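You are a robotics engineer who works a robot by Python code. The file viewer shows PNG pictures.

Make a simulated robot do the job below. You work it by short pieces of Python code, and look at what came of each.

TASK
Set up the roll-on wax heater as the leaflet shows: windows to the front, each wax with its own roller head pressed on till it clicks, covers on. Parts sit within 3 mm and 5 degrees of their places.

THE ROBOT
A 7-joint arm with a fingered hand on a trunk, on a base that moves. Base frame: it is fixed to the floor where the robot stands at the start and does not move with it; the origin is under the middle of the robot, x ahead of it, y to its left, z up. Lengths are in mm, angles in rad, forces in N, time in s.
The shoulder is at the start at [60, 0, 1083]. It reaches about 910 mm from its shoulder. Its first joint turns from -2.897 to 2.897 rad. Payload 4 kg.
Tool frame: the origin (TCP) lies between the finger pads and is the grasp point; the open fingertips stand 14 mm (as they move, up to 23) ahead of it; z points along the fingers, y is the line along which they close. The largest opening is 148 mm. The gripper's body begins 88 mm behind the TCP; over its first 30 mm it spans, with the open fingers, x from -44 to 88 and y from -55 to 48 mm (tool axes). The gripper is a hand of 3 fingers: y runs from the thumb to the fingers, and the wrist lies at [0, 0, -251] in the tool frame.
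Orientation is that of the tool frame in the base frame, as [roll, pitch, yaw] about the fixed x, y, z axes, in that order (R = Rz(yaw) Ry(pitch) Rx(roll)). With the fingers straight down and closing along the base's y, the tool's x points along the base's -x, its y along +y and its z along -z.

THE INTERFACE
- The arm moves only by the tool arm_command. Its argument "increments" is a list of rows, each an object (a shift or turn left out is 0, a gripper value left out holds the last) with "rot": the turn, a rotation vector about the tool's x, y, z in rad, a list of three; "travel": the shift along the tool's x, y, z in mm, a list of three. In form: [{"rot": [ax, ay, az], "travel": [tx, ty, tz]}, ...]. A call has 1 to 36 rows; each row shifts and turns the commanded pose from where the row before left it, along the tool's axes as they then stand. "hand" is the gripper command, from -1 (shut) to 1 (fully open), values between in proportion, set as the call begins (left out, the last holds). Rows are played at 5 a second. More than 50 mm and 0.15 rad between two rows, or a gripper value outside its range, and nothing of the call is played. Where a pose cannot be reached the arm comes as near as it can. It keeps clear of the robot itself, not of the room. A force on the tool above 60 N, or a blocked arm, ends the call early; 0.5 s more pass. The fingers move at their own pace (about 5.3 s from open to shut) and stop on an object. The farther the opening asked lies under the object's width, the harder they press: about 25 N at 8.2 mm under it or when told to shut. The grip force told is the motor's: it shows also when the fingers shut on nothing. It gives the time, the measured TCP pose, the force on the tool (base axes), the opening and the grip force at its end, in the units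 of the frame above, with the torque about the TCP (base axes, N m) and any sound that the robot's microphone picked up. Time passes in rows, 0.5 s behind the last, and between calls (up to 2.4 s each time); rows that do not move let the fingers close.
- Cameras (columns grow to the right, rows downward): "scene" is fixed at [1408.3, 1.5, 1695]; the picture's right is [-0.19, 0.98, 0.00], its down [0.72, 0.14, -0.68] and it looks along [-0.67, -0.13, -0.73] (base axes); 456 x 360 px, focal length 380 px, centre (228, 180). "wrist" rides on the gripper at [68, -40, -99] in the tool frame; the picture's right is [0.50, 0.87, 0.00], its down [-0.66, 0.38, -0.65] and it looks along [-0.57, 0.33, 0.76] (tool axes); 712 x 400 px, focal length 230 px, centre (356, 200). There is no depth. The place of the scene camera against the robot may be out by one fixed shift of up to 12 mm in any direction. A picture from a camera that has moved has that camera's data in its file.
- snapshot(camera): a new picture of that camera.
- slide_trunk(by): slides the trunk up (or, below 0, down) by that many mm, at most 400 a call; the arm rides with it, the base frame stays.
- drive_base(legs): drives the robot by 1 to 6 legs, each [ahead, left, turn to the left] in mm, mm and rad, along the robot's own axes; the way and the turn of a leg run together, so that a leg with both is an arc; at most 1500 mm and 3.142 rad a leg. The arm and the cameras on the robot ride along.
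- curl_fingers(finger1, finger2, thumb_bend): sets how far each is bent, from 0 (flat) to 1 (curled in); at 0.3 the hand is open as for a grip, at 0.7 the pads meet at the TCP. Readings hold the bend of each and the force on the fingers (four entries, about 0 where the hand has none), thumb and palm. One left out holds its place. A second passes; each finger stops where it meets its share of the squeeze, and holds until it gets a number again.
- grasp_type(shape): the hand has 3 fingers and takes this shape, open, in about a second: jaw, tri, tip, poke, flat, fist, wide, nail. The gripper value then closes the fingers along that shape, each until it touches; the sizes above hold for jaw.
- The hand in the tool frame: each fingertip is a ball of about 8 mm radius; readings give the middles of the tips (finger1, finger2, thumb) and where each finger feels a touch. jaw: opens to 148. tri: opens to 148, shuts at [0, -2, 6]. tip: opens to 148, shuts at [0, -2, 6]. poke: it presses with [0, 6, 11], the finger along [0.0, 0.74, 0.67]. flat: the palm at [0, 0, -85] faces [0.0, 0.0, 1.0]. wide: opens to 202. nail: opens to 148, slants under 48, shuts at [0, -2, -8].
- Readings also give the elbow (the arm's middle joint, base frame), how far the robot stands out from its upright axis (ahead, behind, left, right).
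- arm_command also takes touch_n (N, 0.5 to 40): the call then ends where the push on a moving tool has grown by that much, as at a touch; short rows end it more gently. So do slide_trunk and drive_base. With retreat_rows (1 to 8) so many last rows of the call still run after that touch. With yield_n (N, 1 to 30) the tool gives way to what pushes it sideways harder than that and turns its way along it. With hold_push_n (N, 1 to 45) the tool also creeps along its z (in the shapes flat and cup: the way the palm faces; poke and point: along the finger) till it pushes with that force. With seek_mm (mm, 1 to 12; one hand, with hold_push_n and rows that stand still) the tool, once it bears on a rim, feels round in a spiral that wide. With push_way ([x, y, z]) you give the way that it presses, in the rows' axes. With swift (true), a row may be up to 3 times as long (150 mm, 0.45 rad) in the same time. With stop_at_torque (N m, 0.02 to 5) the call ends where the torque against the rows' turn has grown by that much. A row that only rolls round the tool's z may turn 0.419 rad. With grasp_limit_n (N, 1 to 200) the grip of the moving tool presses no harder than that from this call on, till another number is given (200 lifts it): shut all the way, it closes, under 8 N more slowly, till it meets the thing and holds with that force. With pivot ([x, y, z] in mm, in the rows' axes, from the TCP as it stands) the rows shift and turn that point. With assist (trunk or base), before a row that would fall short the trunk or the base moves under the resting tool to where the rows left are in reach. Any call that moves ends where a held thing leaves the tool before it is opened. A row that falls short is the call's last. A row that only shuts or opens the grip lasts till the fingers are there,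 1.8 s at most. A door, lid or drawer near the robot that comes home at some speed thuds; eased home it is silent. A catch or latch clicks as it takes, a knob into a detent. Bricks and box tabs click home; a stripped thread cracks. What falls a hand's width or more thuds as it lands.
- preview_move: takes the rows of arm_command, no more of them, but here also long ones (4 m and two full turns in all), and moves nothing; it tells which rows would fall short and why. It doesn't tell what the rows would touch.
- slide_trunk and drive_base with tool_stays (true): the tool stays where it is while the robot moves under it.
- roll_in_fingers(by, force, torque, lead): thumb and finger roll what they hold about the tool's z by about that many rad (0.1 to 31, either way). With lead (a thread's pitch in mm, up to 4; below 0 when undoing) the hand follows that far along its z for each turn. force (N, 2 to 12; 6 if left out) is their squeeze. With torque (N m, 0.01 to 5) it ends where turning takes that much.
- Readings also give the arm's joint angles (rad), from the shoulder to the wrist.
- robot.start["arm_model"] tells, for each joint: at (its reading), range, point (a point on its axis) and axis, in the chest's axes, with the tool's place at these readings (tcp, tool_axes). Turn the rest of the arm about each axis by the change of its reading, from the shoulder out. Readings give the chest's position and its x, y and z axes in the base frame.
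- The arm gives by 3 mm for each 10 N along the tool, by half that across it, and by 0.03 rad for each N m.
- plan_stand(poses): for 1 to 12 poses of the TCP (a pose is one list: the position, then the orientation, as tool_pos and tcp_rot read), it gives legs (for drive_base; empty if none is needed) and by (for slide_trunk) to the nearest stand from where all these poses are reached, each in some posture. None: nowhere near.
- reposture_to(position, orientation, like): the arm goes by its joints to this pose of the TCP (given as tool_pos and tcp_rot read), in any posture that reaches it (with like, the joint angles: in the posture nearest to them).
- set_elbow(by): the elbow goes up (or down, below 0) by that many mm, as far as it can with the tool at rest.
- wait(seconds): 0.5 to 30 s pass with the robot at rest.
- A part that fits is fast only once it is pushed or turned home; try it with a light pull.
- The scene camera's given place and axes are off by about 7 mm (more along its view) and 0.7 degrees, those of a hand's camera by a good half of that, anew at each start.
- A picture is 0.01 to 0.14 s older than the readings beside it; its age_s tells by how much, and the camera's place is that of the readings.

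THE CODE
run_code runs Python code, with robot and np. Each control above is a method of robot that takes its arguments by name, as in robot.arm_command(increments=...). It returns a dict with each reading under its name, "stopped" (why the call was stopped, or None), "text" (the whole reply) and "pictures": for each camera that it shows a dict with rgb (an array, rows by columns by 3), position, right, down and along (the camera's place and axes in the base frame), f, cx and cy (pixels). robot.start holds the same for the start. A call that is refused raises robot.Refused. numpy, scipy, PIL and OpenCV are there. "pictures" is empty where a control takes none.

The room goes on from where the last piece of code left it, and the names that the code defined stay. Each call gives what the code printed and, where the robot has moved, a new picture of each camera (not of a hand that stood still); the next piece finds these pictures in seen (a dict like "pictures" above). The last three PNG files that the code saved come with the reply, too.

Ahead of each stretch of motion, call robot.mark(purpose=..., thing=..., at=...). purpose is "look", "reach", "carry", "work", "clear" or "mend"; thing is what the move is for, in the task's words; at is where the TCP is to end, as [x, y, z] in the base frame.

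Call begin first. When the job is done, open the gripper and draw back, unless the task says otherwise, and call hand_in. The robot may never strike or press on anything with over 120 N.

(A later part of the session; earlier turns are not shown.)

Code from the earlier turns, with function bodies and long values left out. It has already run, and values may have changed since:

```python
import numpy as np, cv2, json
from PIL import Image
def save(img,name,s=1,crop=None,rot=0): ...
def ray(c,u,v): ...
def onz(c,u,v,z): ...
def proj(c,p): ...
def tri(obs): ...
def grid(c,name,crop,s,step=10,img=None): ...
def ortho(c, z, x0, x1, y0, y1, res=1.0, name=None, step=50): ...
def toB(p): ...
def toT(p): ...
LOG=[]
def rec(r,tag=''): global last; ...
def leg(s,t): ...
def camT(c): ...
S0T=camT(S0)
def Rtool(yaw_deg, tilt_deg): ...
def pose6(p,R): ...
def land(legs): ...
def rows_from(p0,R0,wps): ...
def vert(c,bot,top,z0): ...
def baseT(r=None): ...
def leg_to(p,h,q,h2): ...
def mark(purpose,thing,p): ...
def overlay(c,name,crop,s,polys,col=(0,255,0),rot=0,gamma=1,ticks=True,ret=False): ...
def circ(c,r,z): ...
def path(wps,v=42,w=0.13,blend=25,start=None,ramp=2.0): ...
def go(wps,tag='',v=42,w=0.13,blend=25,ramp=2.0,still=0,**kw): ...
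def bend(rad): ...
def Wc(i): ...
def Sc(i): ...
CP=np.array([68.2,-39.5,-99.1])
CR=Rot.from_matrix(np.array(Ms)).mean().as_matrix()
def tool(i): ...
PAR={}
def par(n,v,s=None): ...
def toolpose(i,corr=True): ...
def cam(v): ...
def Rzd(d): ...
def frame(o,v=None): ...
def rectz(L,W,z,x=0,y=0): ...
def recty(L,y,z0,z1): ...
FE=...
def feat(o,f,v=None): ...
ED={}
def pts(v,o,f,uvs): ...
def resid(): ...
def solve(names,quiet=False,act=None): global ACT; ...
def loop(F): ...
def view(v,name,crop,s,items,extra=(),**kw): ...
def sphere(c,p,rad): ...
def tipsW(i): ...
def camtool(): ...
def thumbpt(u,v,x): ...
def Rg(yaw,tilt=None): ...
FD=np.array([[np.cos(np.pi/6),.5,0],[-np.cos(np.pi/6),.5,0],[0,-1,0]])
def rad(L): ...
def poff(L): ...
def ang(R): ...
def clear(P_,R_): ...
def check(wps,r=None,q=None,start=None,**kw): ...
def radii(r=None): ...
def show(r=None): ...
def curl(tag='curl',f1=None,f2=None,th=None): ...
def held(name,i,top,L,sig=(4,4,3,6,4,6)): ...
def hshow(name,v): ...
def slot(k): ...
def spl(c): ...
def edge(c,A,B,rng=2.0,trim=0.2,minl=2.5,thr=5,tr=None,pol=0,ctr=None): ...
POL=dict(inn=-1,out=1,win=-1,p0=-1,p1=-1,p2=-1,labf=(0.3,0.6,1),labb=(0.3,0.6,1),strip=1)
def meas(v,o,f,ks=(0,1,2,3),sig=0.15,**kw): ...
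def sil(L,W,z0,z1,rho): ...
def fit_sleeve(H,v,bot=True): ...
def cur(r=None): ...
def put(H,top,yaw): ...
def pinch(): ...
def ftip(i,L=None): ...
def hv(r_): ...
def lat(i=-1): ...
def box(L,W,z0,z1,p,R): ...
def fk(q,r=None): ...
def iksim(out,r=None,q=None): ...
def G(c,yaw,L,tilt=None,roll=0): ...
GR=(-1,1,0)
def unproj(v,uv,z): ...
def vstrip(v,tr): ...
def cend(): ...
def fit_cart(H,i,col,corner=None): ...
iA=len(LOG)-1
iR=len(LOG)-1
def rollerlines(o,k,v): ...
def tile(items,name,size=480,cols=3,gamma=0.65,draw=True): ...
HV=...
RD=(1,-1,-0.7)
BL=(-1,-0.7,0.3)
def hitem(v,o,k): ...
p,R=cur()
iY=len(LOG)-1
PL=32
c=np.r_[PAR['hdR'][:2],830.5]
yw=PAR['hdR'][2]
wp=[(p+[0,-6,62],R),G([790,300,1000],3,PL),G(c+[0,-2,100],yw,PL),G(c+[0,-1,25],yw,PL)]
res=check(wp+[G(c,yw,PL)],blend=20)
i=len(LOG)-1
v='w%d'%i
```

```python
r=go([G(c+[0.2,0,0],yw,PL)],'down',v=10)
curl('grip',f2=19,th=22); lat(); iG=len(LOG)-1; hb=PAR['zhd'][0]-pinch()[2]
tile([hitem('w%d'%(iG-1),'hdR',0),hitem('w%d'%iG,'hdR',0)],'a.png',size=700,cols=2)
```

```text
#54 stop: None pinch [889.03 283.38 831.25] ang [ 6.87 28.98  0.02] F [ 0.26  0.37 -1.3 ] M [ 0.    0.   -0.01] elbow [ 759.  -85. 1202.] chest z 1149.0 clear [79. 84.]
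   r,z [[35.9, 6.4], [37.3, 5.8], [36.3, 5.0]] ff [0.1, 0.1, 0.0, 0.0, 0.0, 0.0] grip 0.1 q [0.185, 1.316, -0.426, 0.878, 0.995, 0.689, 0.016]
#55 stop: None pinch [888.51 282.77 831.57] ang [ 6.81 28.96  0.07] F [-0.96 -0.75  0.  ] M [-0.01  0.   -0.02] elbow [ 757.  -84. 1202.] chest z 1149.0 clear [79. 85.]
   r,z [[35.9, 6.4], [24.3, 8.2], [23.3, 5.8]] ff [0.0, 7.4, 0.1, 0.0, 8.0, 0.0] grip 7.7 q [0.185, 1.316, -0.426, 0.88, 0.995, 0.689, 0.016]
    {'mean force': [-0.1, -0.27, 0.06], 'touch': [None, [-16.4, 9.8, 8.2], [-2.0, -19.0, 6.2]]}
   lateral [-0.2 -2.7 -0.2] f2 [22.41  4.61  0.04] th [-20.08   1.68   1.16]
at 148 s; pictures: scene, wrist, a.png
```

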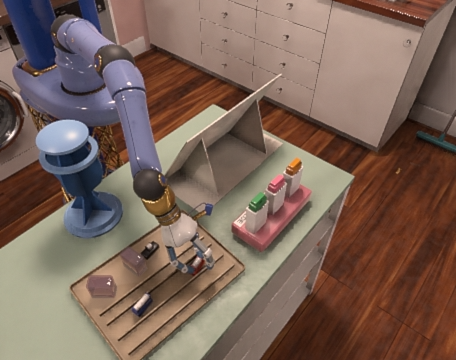

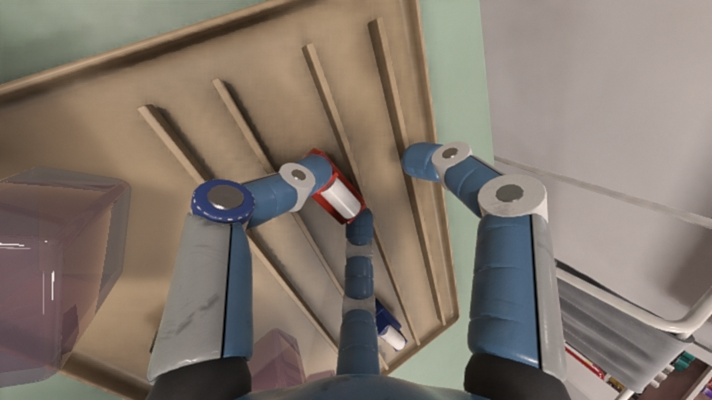

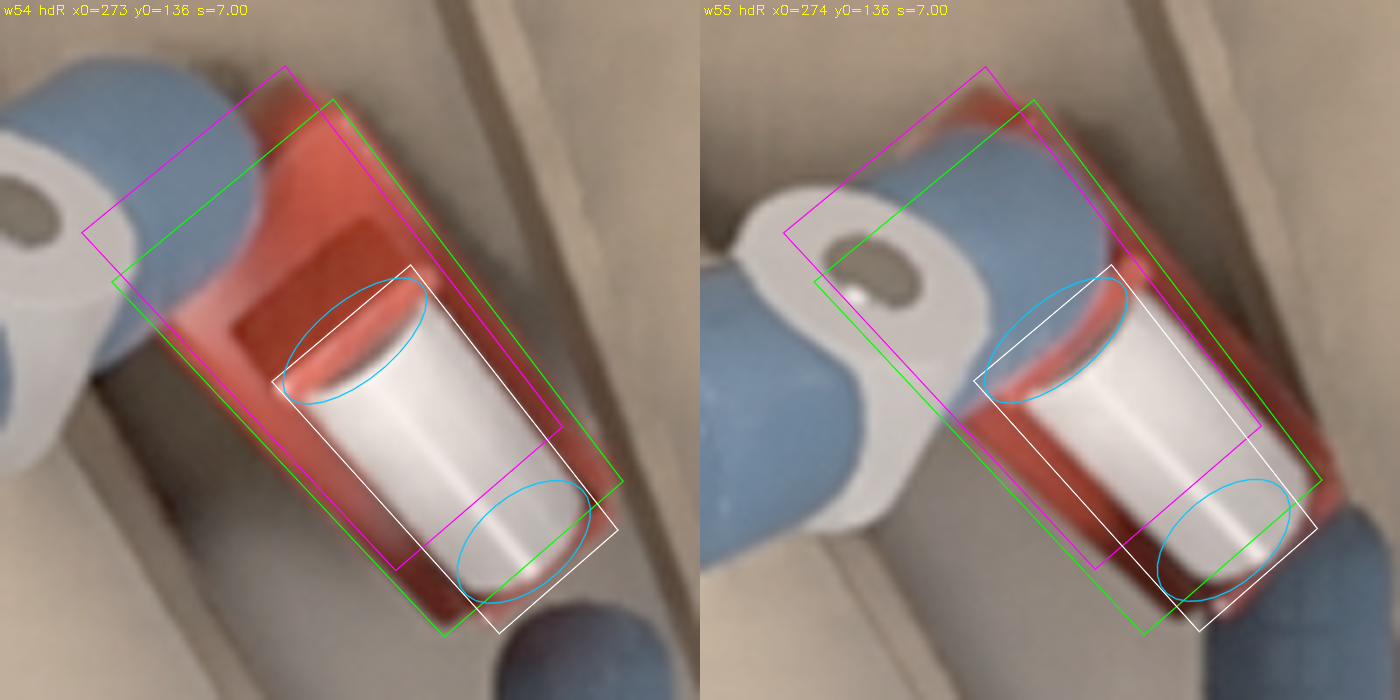

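```python
for k in range(3):
    FE['rs%d'%k]=(lambda k=k:rectz(PAR['Rl'][k],2*PAR['Ro'][0],PAR['Ro'][1])); FE['re%d'%k]=(lambda k=k:rectz(PAR['Rl'][k],5,PAR['Ro'].sum()-0.15))
    POL['rs%d'%k]=POL['re%d'%k]=(0.3,1,1)
PAR['Ro'][:]=[6.5,27.5]; PAR['Rl'][0]=25
for rg in (3,1.5):
    for v in ('w53','w54','w16','w35','w42'):
        meas(v,'hdR','rs0',(0,2),rng=rg,tr=(0.3,0.8),sig=0.3); meas(v,'hdR','re0',(1,3),rng=rg,trim=0.05,minl=1)
    meas('w53','hdR','btop',(0,2),rng=rg,pol=RD,tr=(0.4,0.9));meas('w54','hdR','btop',(0,2),rng=rg,pol=RD,tr=(0.25,0.9))
    solve(['Ro','Rl','v53','v54'],act=['hdR'],quiet=rg>2)
# seated cartridges
for n,i,col,a_ in (('CA',iA,GR,699.7),('CR',iR,(1.5,-1,0),614.7),('CY',iY,(1.5,0.5,-1),529.9)):
    par(n,[a_,333.8,958.2,0],[1.5,1.5,0.5,1.5]); v='w%d'%i
    if n=='CA': vstrip(v,(0.35,0.6)); meas(v,'SR','inn',rng=3)
    if n=='CR': vstrip(v,(0.05,0.3)); meas(v,'SY','inn',rng=3)
    if n=='CY': meas(v,'heat','strip',(0,),rng=3,tr=(0.35,0.65));meas(v,'heat','strip',(3,),rng=3,tr=(0.1,0.5));meas(v,'SY','out',(3,),rng=3,tr=(0.15,0.4))
    solve(['v%d'%i],act=['heat','SR','SY'],quiet=True)
    for rg in (3,2):
        meas(v,n,'sho',(0,2),rng=rg,pol=np.array(col)-0.7,tr=(0.1,0.9));meas(v,n,'neck',(1,),rng=rg,pol=col);meas(v,n,'nbase',(3,),rng=rg,pol=-1)
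        solve([n],act=[n],quiet=True)
    print(n,PAR[n],PAR['v%d'%i][:3])
ZN=958.2; ZH=ZN-9.4
wp=[G(c+[0,0,110],yw,PL),G([810,318,1015],0,PL),G([699,331,1012],-3,PL),G([699,331,ZN-hb+9],-3,PL)]
res=check(wp,blend=14)
mark('carry','red roller head onto the aloe cartridge',G([699.7,332,ZH-hb],0,PL)[0])
r=go(wp,'hover',blend=14,v=34,ramp=3); lat()
i=len(LOG)-1;v='w%d'%i
def fit_head(H,v,k,col,trs=((0.4,0.9),(0.1,0.9))):
    for rg in (4,2):
        meas(v,H,'rs%d'%k,(0,2),rng=rg,tr=(0.3,0.8),sig=0.3); meas(v,H,'re%d'%k,(1,3),rng=rg,trim=0.05,minl=1)
        meas(v,H,'btop',(0,),rng=rg,pol=col,tr=trs[0]);meas(v,H,'btop',(2,),rng=rg,pol=col,tr=trs[1])
        solve([H],act=[H],quiet=rg>2)
    hshow(H,v)
vstrip(v,(0.35,0.6)); meas(v,'SR','out',(0,1,2),rng=3); solve(['v%d'%i],act=['heat','SR'])
held('Hr',i,hb,PL,sig=(4,4,0.7,8,1.5,8)); T=ftip(i); PAR['Hr'][:2]+=(T[1]+T[2])[:2]/2*0.7; PAR['Hr'][5]=3
fit_head('Hr',v,0,RD)
it=hitem(v,'Hr',0); it2=hitem('s%d'%i,'Hr',0); it2[2].append(loop(feat('CA','neck')))
tile([it,it2],'a.png',size=700,cols=2)
view(v,'b.png',(235,115,385,255),6,[('CA','neck sho')])
```

```text
rms 0.56
  Ro [ 6.76 26.54] +- [0.07 0.26]
  Rl [25.65 14.   44.  ] +- [0.1 4.  4. ]
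  v53 [-0.13  0.57  0.12  0.1   0.04 -0.11] +- [0.22 0.09 0.34 0.7  0.7  0.7 ]
  v54 [ 0.14 -0.    0.19  0.07  0.03 -0.13] +- [0.23 0.08 0.32 0.7  0.7  0.7 ]
CA [700.45 333.04 958.91  -0.65] [ 0.13 -0.3   1.46]
CR [615.18 333.65 957.89  -0.92] [ 0.43 -0.68  1.77]
CY [530.37 333.57 957.7   -0.09] [ 0.53  0.23 -0.22]
rows 11 clear blue/leaf [83. 88.] max reach 635 end elbow [ 628.  -97. 1267.] q [-0.25  1.13 -0.71  0.83  0.79  0.86  0.76]
#56 stop: None pinch [699.29 329.71 993.68] ang [-2.84 29.04 -0.  ] F [-0.01  0.22 -0.5 ] M [0.   0.01 0.01] elbow [ 628.  -99. 1267.] chest z 1148.7 clear [238.  99.]
   r,z [[35.9, 6.4], [25.5, 8.0], [21.7, 6.5]] ff [0.1, 7.4, 0.0, 0.0, 7.5, 0.0] grip 7.4 q [-0.246, 1.124, -0.7, 0.841, 0.785, 0.852, 0.752]
    {'touch': [None, [-18.0, 11.1, 8.3], [-1.8, -16.8, 6.1]]}
   lateral [-0.2 -3.8  0.1] f2 [23.96  4.79  0.37] th [-18.84   2.95   1.06]
rms 0.58
  v56 [-0.91  0.1   0.1   1.72  0.15 -0.45] +- [0.12 0.12 0.33 0.63 0.69 0.67]
rms 0.48
  Hr [  4.09  -6.19 -38.73  -0.19  -0.16   4.08] +- [0.69 0.25 0.55 0.72 0.78 0.48]
Hr rel [ 4.09  3.02  0.11 -0.19 -0.16  4.08] world top [702.61 332.71 967.01] ypr [ 1.22 -0.06 -0.15]
at 151 s; pictures: scene, wrist, a.png, b.png
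```

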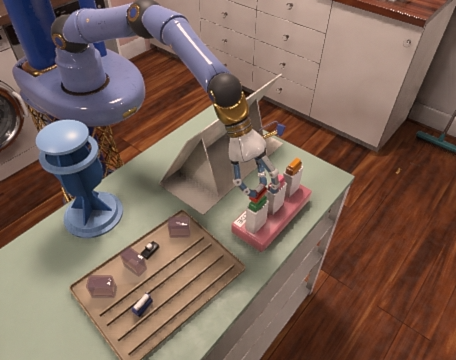

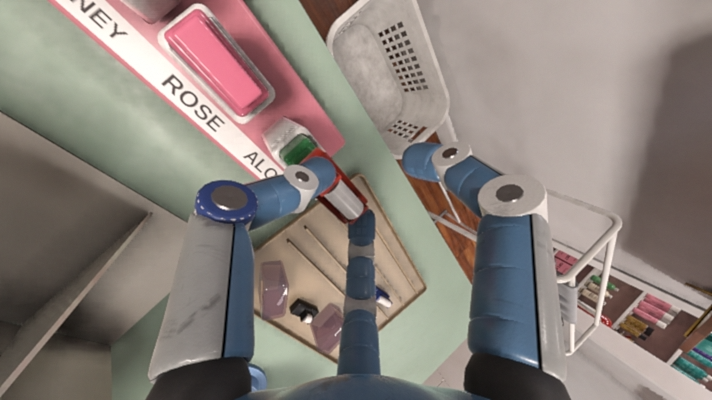

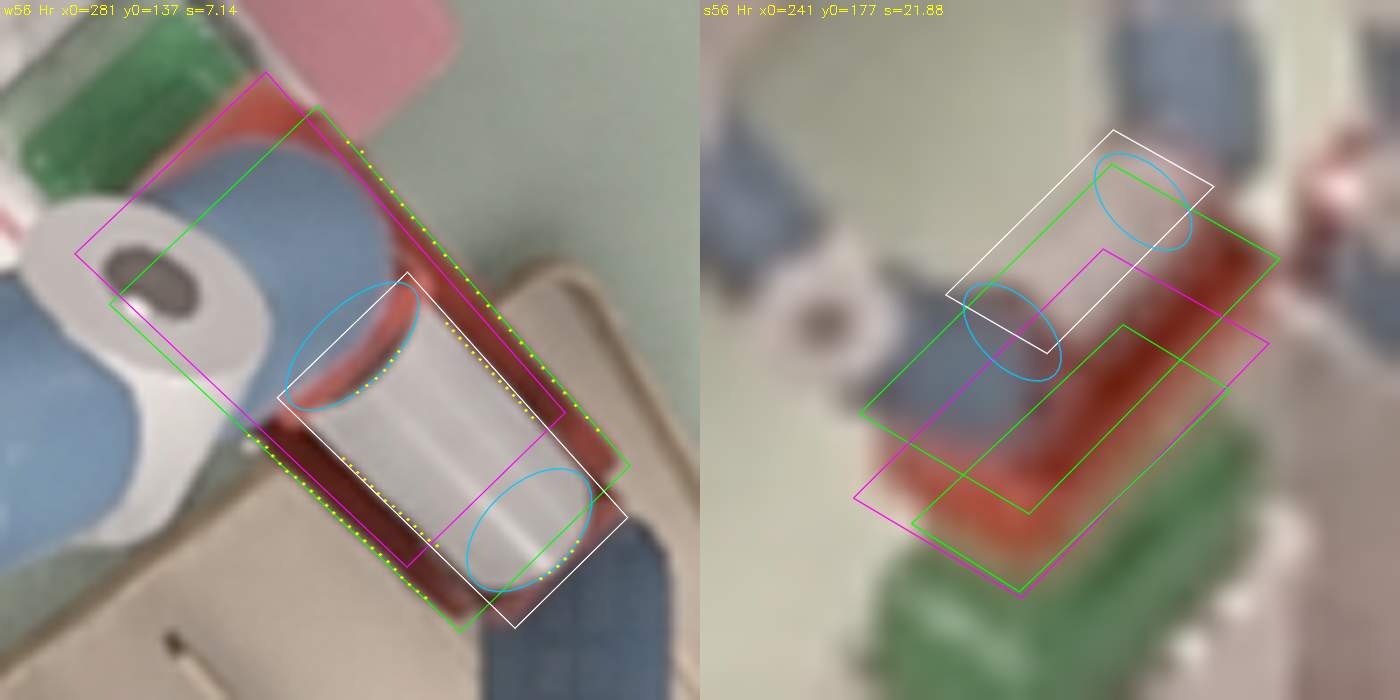

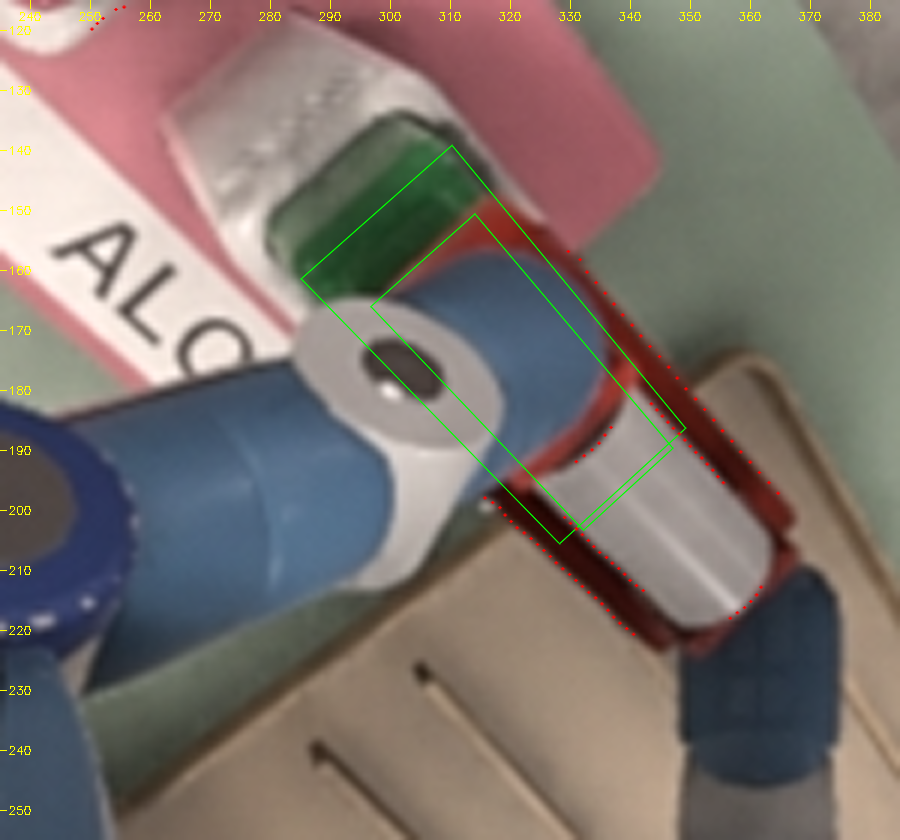

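```python
PAR['Hr'][0]-=0.8
s=np.array([700.2,333.3,ZH])
wp=[put('Hr',s+[0,0,13],-0.3),put('Hr',s+[0,0,-3],-0.3)]
r=go(wp,'seat',v=2.5,w=0.012,blend=0.7,touch_n=3); lat(); print('head bottom above shoulder',pinch()[2]+hb-ZH)
```

```text
#57 stop: None pinch [697.28 330.35 974.38] ang [-4.08 29.15  0.12] F [-0.86  0.33  2.3 ] M [-0.02  0.02 -0.02] elbow [ 626.  -98. 1260.] chest z 1148.7 clear [238.  90.]
   r,z [[35.9, 6.4], [25.5, 8.0], [21.7, 6.5]] ff [0.1, 7.6, 0.0, 0.1, 7.9, 0.0] grip 7.8 q [-0.257, 1.147, -0.696, 0.859, 0.789, 0.812, 0.771]
    {'touch': [None, [-17.6, 11.6, 8.5], [-1.7, -16.8, 6.3]]}
   lateral [-0.2 -3.8  0.1] f2 [23.96  4.79  0.37] th [-18.84   2.95   1.06]
head bottom above shoulder -1.2858571145189899
at 153 s; pictures: scene, wrist
```

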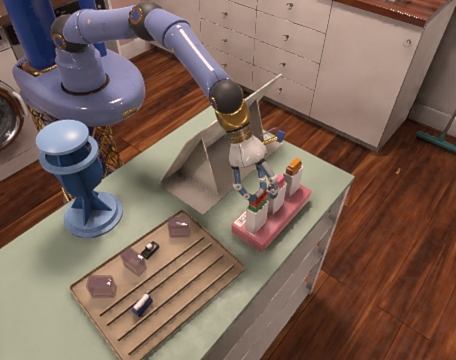

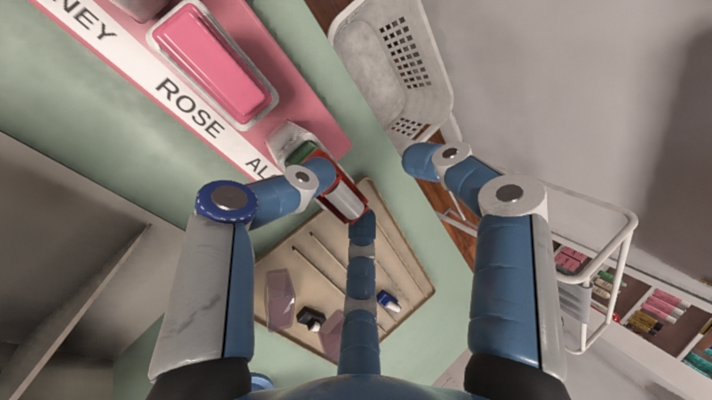

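```python
p,R=cur()
mark('work','press the red roller head till it clicks',p+[0,0,-3])
r=go([(p+[0,0,-7],R)],'press',v=1.5,ramp=1,touch_n=16,still=2); lat(); print('head bottom above shoulder',pinch()[2]+hb-ZH); print(r['text'][-300:])
```

```text
#58 stop: None pinch [698.14 330.4  972.7 ] ang [-4.3  29.49  0.19] F [ 0.42 -0.57 12.3 ] M [-0.1   0.15 -0.05] elbow [ 623.  -96. 1263.] chest z 1149.2 clear [238.  88.]
   r,z [[35.9, 6.4], [23.1, 8.3], [23.6, 6.4]] ff [0.1, 8.2, 0.0, 0.0, 16.0, 0.0] grip 12.1 q [-0.257, 1.148, -0.693, 0.866, 0.792, 0.799, 0.771]
    {'mean force': [1.21, -0.34, 13.61], 'touch': [None, [-17.3, 10.4, 10.1], [-4.0, -22.2, 10.3]], 'heard': 'snap'}
   lateral [-0.2 -3.8  0.3] f2 [21.87  6.    0.69] th [-20.59   2.22   0.77]
head bottom above shoulder -2.970894165203049
the tool's z of: [2.269, -4.363]
trunk travel left (down, up): [-584.0, 6.0]
robot x, y, heading: [370.8, -740.2, 1.065]
stands out: [861.0, 308.0, 318.0, 299.0]
chest position: [372.4, -738.7, 1149.2]
chest axes: [[0.4829, 0.8757, 0.0011], [-0.8757, 0.4829, 0.0], [-0.0005, -0.001, 1.0]]
heard: snap
at 155 s; pictures: scene, wrist
```

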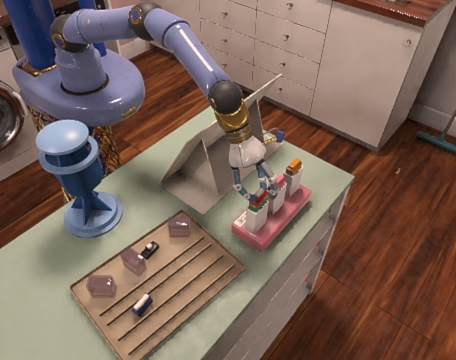

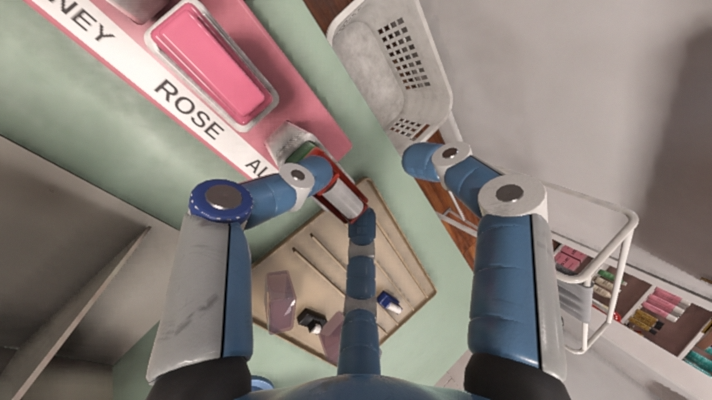

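```python
p,R=cur()
mark('work','light pull on the red roller head',p+[0,0,6])
r=go([(p+[0,0,11],R)],'pull',v=4,ramp=1,still=3); lat(); print('head bottom above shoulder',pinch()[2]+hb-ZH)
ims=[overlay(cam('w%d'%i),'',(260,115,345,185),6,[],ret=True) for i in (57,58,59)]
Image.fromarray(np.concatenate(ims,1)).save('a.png')
```

```text
#59 stop: None pinch [697.33 330.97 975.67] ang [-4.08 29.22  0.06] F [ 0.14 -0.04 -1.7 ] M [0.01 0.02 0.  ] elbow [ 626.  -95. 1266.] chest z 1149.1 clear [239.  90.]
   r,z [[35.9, 6.4], [25.7, 7.9], [20.9, 6.3]] ff [0.0, 8.5, 0.0, 0.0, 8.5, 0.0] grip 8.7 q [-0.257, 1.145, -0.695, 0.859, 0.784, 0.812, 0.777]
    {'mean force': [-0.19, -0.22, -1.04], 'touch': [None, [-17.9, 12.1, 8.4], [-1.2, -15.6, 6.7]]}
   lateral [-0.2 -4.5 -0.9] f2 [24.55  5.24  0.73] th [-17.65   2.44   1.01]
head bottom above shoulder 0.00234870012002375
at 157 s; pictures: scene, wrist, a.png
```

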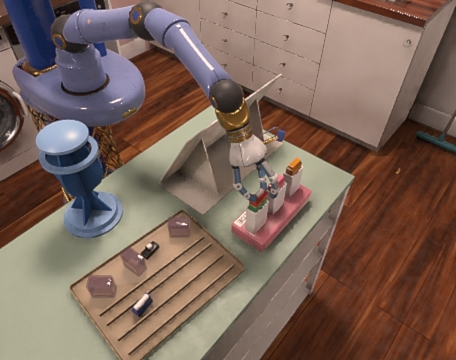

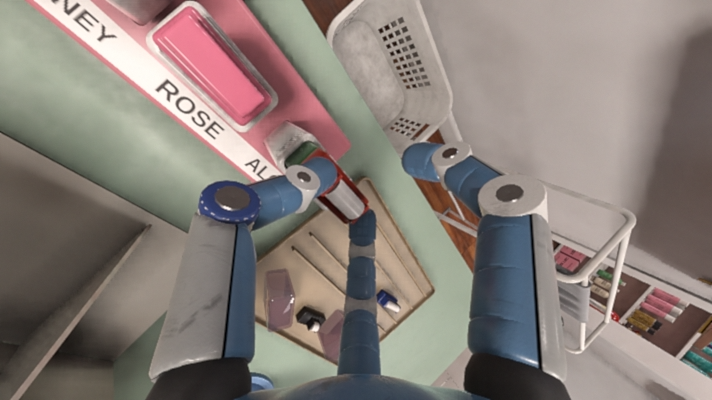

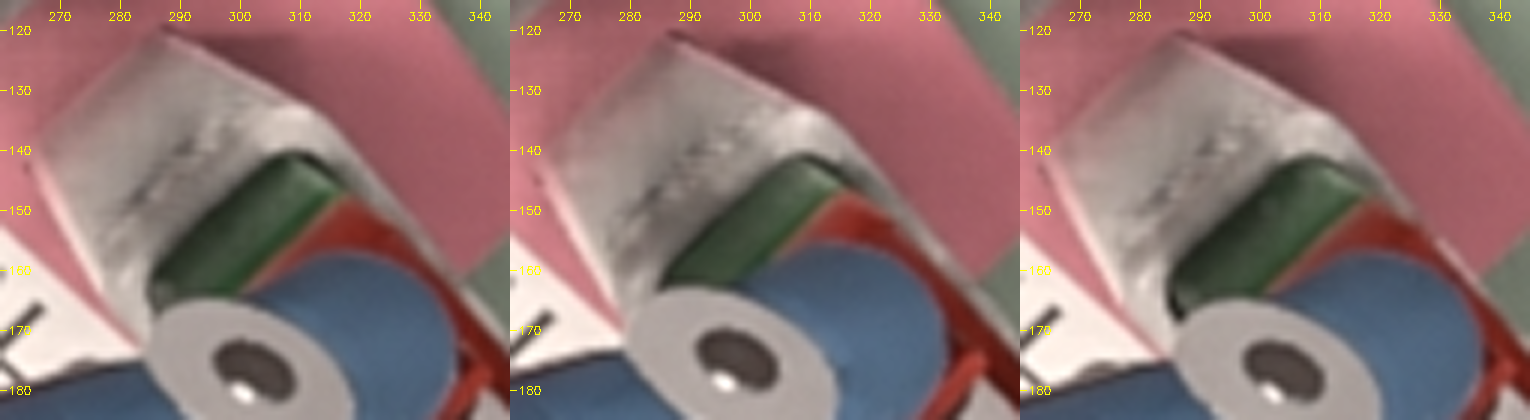

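```python
par('zco',858,4);par('co1',[838,171,-47]);par('co2',[989,158,-87]);par('co3',[1088,152,-54]);par('Vd',[58,33,53.3],5)
FE['vtop']=lambda:rectz(*PAR['Vd'][:2],0);FE['vbot']=lambda:rectz(*PAR['Vd'][:2],-PAR['Vd'][2])
def citem(v,o):
    p,R=frame(o,v); B=box(*PAR['Vd'][:2],-PAR['Vd'][2],0,p,R); return (v,o,[(B[0],(255,255,0))]+B[1:])
CV=dict(co1=['w53','w28','w35','w3','w56','s52'],co2=['w47','w35','w42','w5','w4','s52'],co3=['w7','w35','w5','w47','w4','s52'])
for o,n in zip(CV,'abc'): tile([citem(v,o) for v in CV[o]],n+'.png',gamma=0.9)
```

```text
at 157 s; pictures: a.png, b.png, c.png
```

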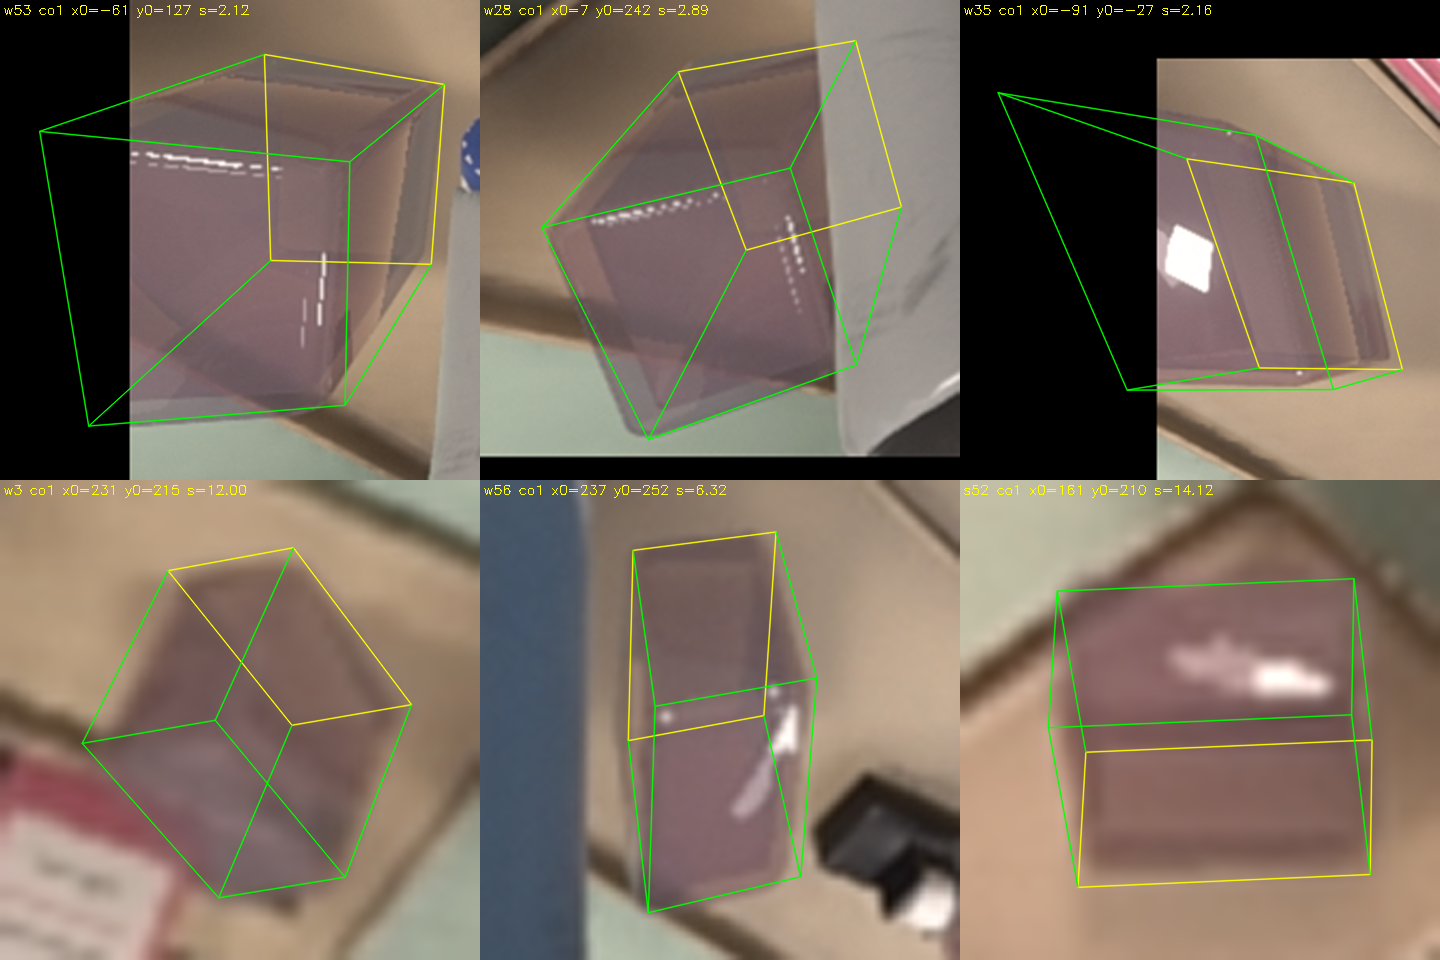

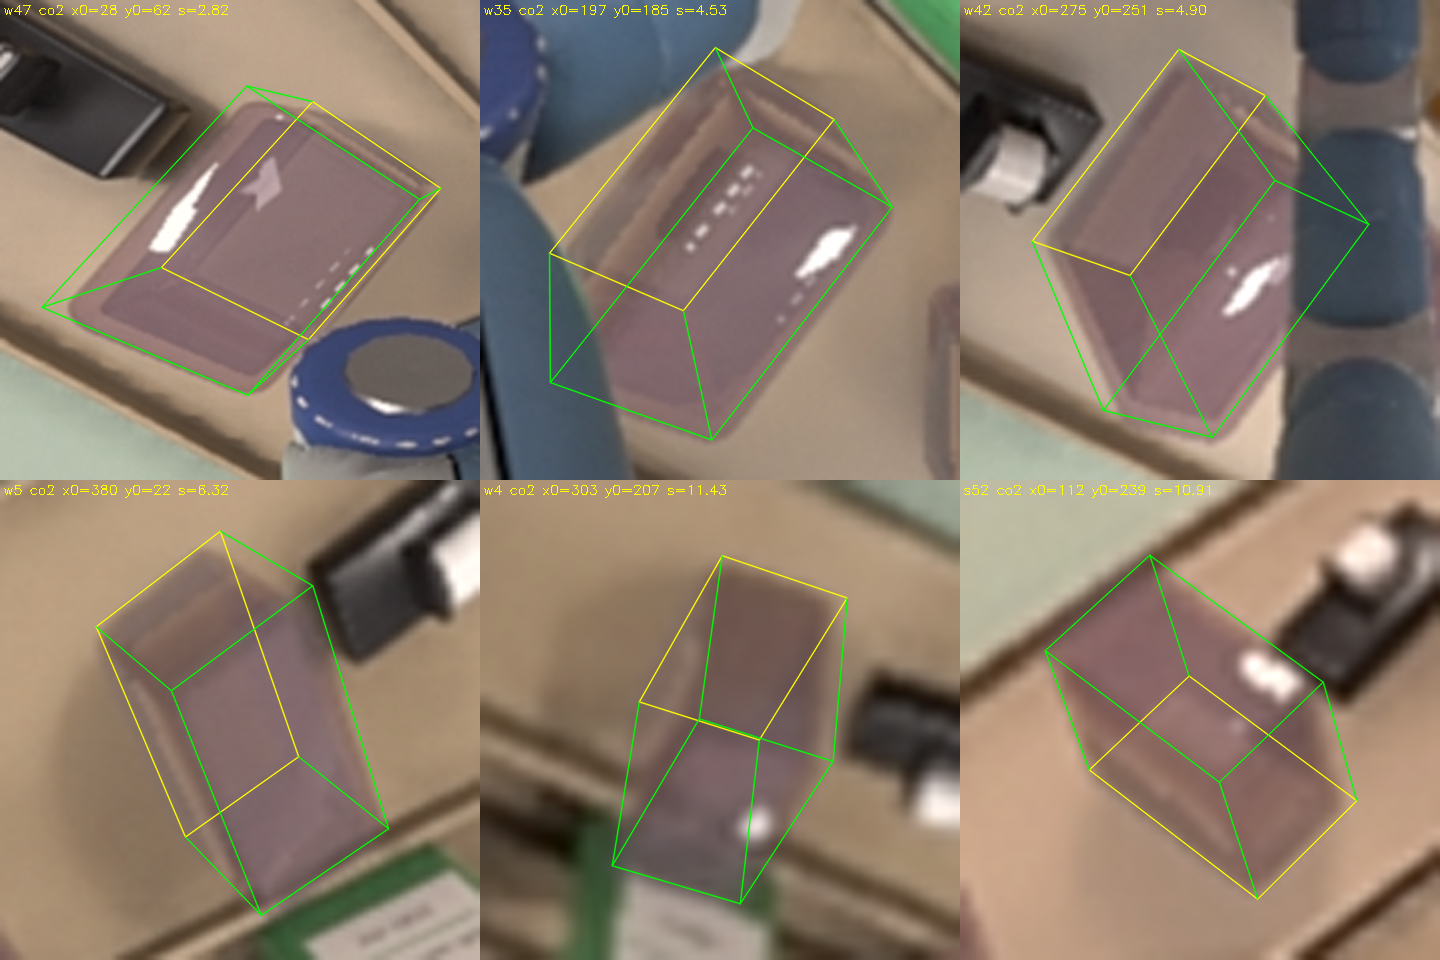

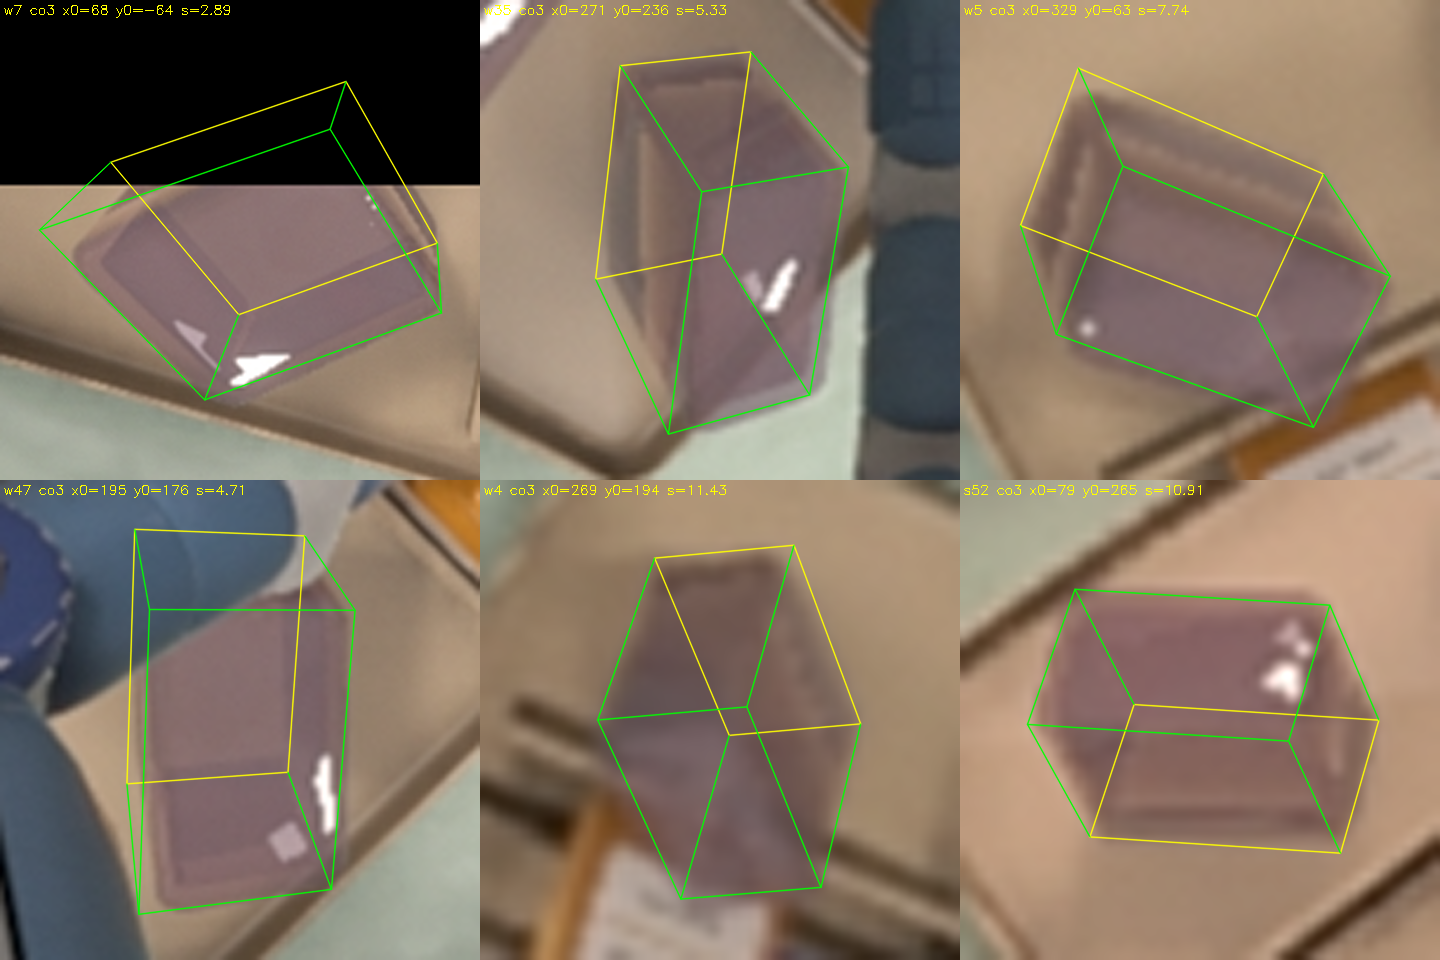

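```python
par('Vr',[2.5],1)
def campos(v):
    if v[0]=='s': return S0T['position']+PAR['sc'][:3]
    p,R=toolpose(int(v[1:])); return p+R@(CP+CR@PAR['he'][:3])
NRM=np.array([[0,-1,0],[1,0,0],[0,1,0],[-1,0,0.]])
def csil(kind,k,e):
    L,W,Hh=PAR['Vd'];r_=PAR['Vr'][0]; ctr=np.array([0,0,-Hh/2])
    if kind=='b':
        F=rectz(L,W,-Hh); return np.array([F[k],F[(k+1)%4],ctr])
    T=rectz(L-2*r_,W-2*r_,-r_)
    A,B=(T[k],T[(k+1)%4]) if kind=='t' else (T[k],np.r_[T[k][:2],-Hh])
    d=B-A;w=A-e; n=np.array([d[1]*w[2]-d[2]*w[1],d[2]*w[0]-d[0]*w[2],d[0]*w[1]-d[1]*w[0]]); n/=np.linalg.norm(n)
    if n@(A-ctr)<0: n=-n
    return np.array([A+n*r_,B+n*r_,ctr])
def feat(o,f,v=None):
    p,R=frame(o,v)
    if f.startswith('cs'): return csil(f[2],int(f[3]),R.T@(campos(v)-p))@R.T+p
    return FE[f]()@R.T+p
def silnames(o,v):
    p,R=frame(o,v); e=R.T@(campos(v)-p); h=np.r_[PAR['Vd'][:2]/2,0]
    vis=[(e-NRM[k]*h)@NRM[k]>0 for k in range(4)]
    return ['cs%s%d'%('b' if vis[k] else 't',k) for k in range(4)]+['csv%d'%k for k in range(4) if vis[k]!=vis[k-1]]
def fingerpts(r_,k,tip=None):
    kr=np.interp(r_,[8,19,43,56,82],[42,49,62,66,65]);kz=np.interp(r_,[8,19,43,56,82],[-41,-44,-49,-51,-51])
    dr=np.interp(r_,[8,19,56,82],[21,29.5,57.7,76.6]);dz=np.interp(r_,[8,19,56,82],[-16,-17.7,-20,-20])
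    Q=np.array([FD[k]*a+[0,0,z] for a,z in ((r_,6),(dr,dz),(kr,kz),(36,-95))])
    if tip is not None: Q+=np.array([1,.75,.45,0])[:,None]*(tip-Q[0])
    return Q
def fmask(v):
    i=int(v[1:]);c=cam(v);p,R=toolpose(i);M=np.zeros(c['rgb'].shape[:2],np.uint8);T=np.array(LOG[i]['fingertips'])
    for k in range(3):
        Q=fingerpts(T[k]@FD[k],k,T[k])@R.T+p
        for j in range(3):
            uv=np.concatenate([proj(c,sphere(c,Q[m],[9.3,11.5,13.5,11][m])) for m in (j,j+1)])
            cv2.fillConvexPoly(M,cv2.convexHull(np.clip(uv,-3000,3000).astype(np.int32)),1)
    return M
def unmask(v,o):
    M=fmask(v)
    for key in [k for k in ED if k[0]==v and k[1]==o]:
        E,w=ED[key]; E=E[M[E[:,1].astype(int),E[:,0].astype(int)]==0]
        if len(E)>=4: ED[key]=(E,w)
        else: ED.pop(key)
CPOL=(-0.6,-1,0.6)
def meas_cover(v,o,rng,pol=CPOL,thr=3):
    for key in [k for k in ED if k[0]==v and k[1]==o]: ED.pop(key)
    for f in silnames(o,v): meas(v,o,f,(0,),rng=rng,pol=pol,thr=thr,sig=0.25,trim=0.15)
    if v[0]=='w': unmask(v,o)
CV=dict(co1=['w53','w54','w28','w35','w3','w56','s52'],co2=['w47','w35','w42','w5','w4','s52'],co3=['w7','w35','w5','w47','w4','s52'])
PAR['co3'][1]+=2; PAR['co1'][0]-=1; PAR['co2'][:2]+=[0.7,0.5]
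for rg in (5,3,2):
    for o in CV:
        for v in CV[o]: meas_cover(v,o,rg if v not in('s52','w3','w4') else rg/2)
    solve(['co1','co2','co3','zco','Vd','Vr'],act=list(CV),quiet=rg>2)
for o,n in zip(CV,'abc'): tile([citem(v,o) for v in CV[o][-6:]],n+'.png',gamma=0.9,size=400)
```

```text
rms 0.55
  co1 [836.59 171.91 -48.8 ] +- [0.04 0.06 0.16]
  co2 [990.66 158.29 -86.49] +- [0.07 0.07 0.28]
  co3 [1088.02  153.65  -49.98] +- [0.08 0.07 0.23]
  zco [863.46] +- [0.13]
  Vd [58.74 32.56 57.46] +- [0.15 0.13 0.2 ]
  Vr [5.12] +- [0.28]
at 157 s; pictures: a.png, b.png, c.png
```

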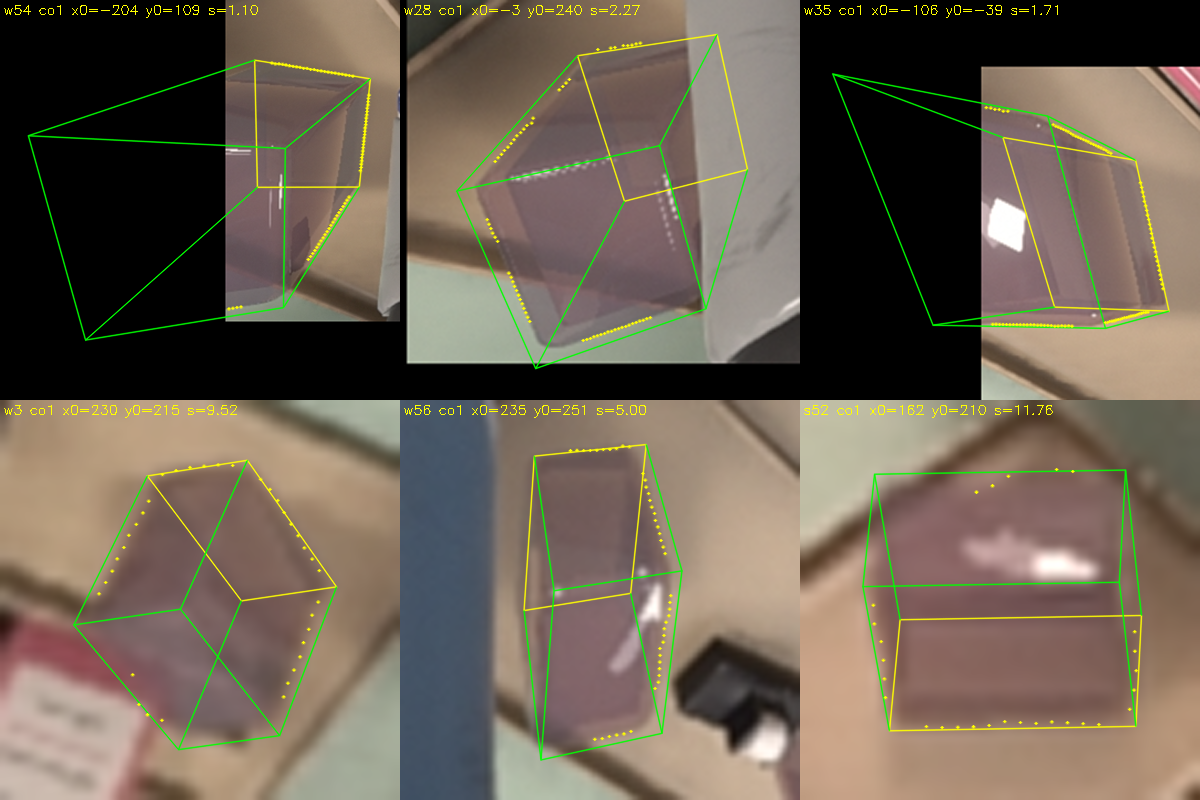

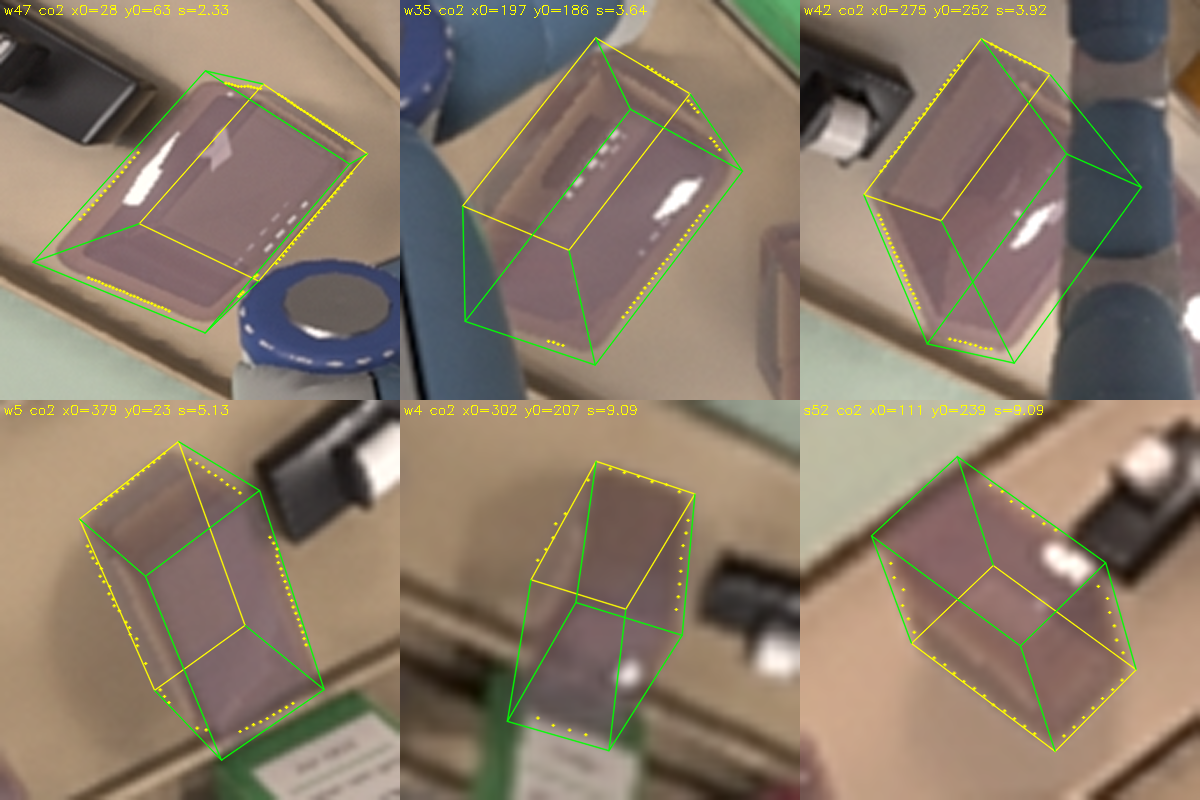

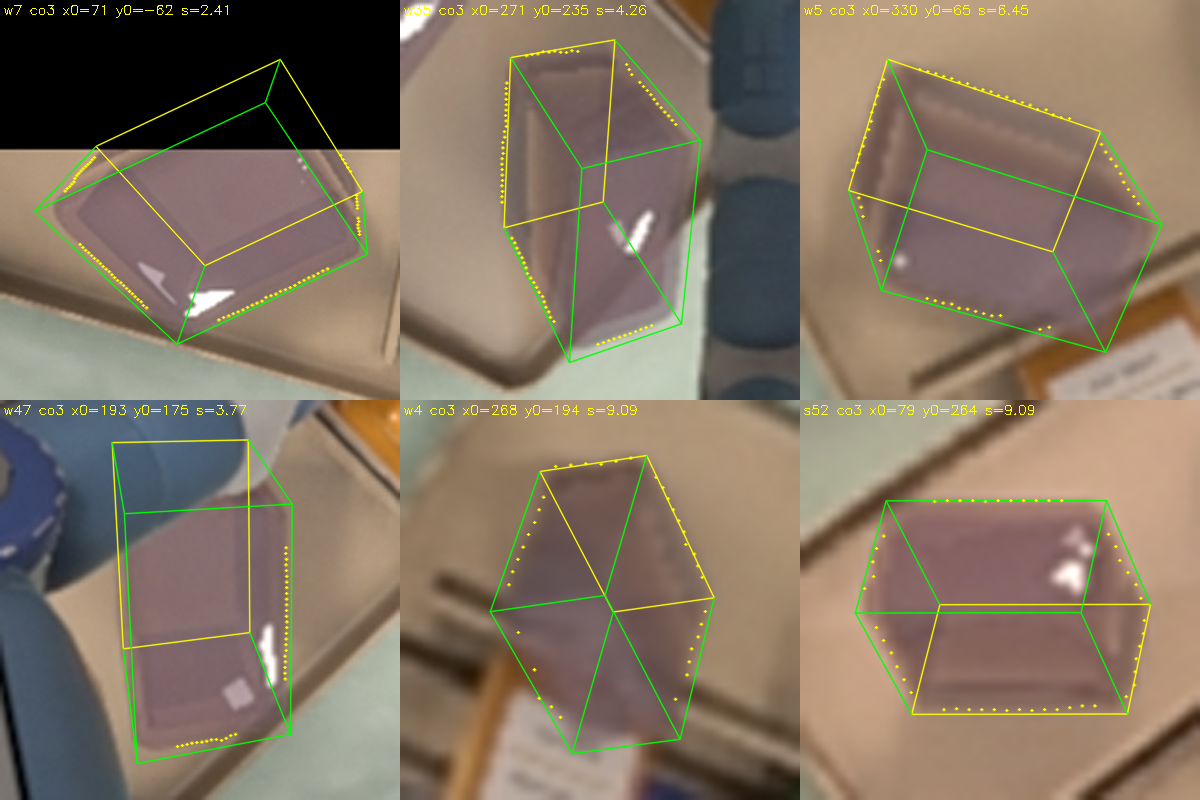

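```python
def covdist(X,o):
    p,R=frame(o);r_=4; Q=(X-p)@R; d=np.stack([np.abs(Q[:,0])-(PAR['Vd'][0]/2-r_),np.abs(Q[:,1])-(PAR['Vd'][1]/2-r_),Q[:,2]+r_],1)
    return np.linalg.norm(np.maximum(d,0),axis=1)-r_
def fclear(p,R,rs,objs):
    out=[]
    for k in range(3):
        Q=fingerpts(rs[k],k)@R.T+p; rr=[8,9.5,11.5,10]; d=1e9
        for j in range(3):
            t=np.linspace(0,1,12); X=Q[j]+t[:,None]*(Q[j+1]-Q[j])
            for o in objs: d=min(d,(covdist(X,o)-(rr[j]+t*(rr[j+1]-rr[j]))).min())
        out.append(d)
    return np.round(out,1)
cK=np.r_[PAR['hdK'][:2],830.8]; ywK=PAR['hdK'][2]
for tilt in (24,26,28):
    for roll in (-8,-12,-16):
        for dy in (0,-8):
            t=G(cK,ywK+dy,18,tilt,roll); u=G([615,333.5,995],dy-4,18,tilt,roll)
            _,out=path([(cur()[0]+[0,0,50],cur()[1]),G([900,200,1000],ywK,18,tilt,roll),t],blend=0); res=iksim(out); q,P_,R_=res[-1]
            w=u[0]-251*u[1][:,2]
            print(tilt,roll,dy,'fingers',fclear(*t,[26,25,26],['co1','co2']),'arm',np.round(clear(P_,R_)),'q6',q[5].round(2),'reach at rose',round(np.linalg.norm(w-P_[1])))
```

```text
24 -8 0 fingers [36.3 -1.2 33.4] arm [ 18. 107.] q6 0.33 reach at rose 665
24 -8 -8 fingers [31.8  3.  26.4] arm [ 32. 111.] q6 0.31 reach at rose 673
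24 -12 0 fingers [37.3  2.  32.5] arm [ 26. 102.] q6 0.22 reach at rose 668
24 -12 -8 fingers [32.8  5.9 24.7] arm [43. 99.] q6 0.23 reach at rose 679
24 -16 0 fingers [38.3  5.2 31.7] arm [34. 97.] q6 0.12 reach at rose 672
24 -16 -8 fingers [33.8  8.6 23.3] arm [55. 87.] q6 0.16 reach at rose 685
26 -8 0 fingers [36.4 -1.7 34. ] arm [  9. 106.] q6 0.28 reach at rose 656
26 -8 -8 fingers [31.9  3.1 27.4] arm [ 23. 109.] q6 0.24 reach at rose 665
26 -12 0 fingers [37.4  1.5 33.2] arm [ 15. 101.] q6 0.15 reach at rose 660
26 -12 -8 fingers [33.   5.7 25.8] arm [34. 99.] q6 0.15 reach at rose 671
26 -16 0 fingers [38.5  4.6 32.5] arm [23. 96.] q6 0.04 reach at rose 663
26 -16 -8 fingers [34.1  8.4 24.5] arm [46. 87.] q6 0.07 reach at rose 677
28 -8 0 fingers [36.5 -2.  34.7] arm [ -1. 104.] q6 0.22 reach at rose 648
28 -8 -8 fingers [32.1  3.2 28.4] arm [ 13. 108.] q6 0.16 reach at rose 657
28 -12 0 fingers [37.6  1.1 33.9] arm [ 3. 99.] q6 0.07 reach at rose 651
28 -12 -8 fingers [33.2  5.7 27. ] arm [ 22. 100.] q6 0.05 reach at rose 663
28 -16 0 fingers [38.7  4.1 33.3] arm [10. 95.] q6 -0.05 reach at rose 655
28 -16 -8 fingers [34.4  8.2 25.7] arm [35. 88.] q6 -0.03 reach at rose 669
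at 157 s; pictures: none, as the robot has not moved
```

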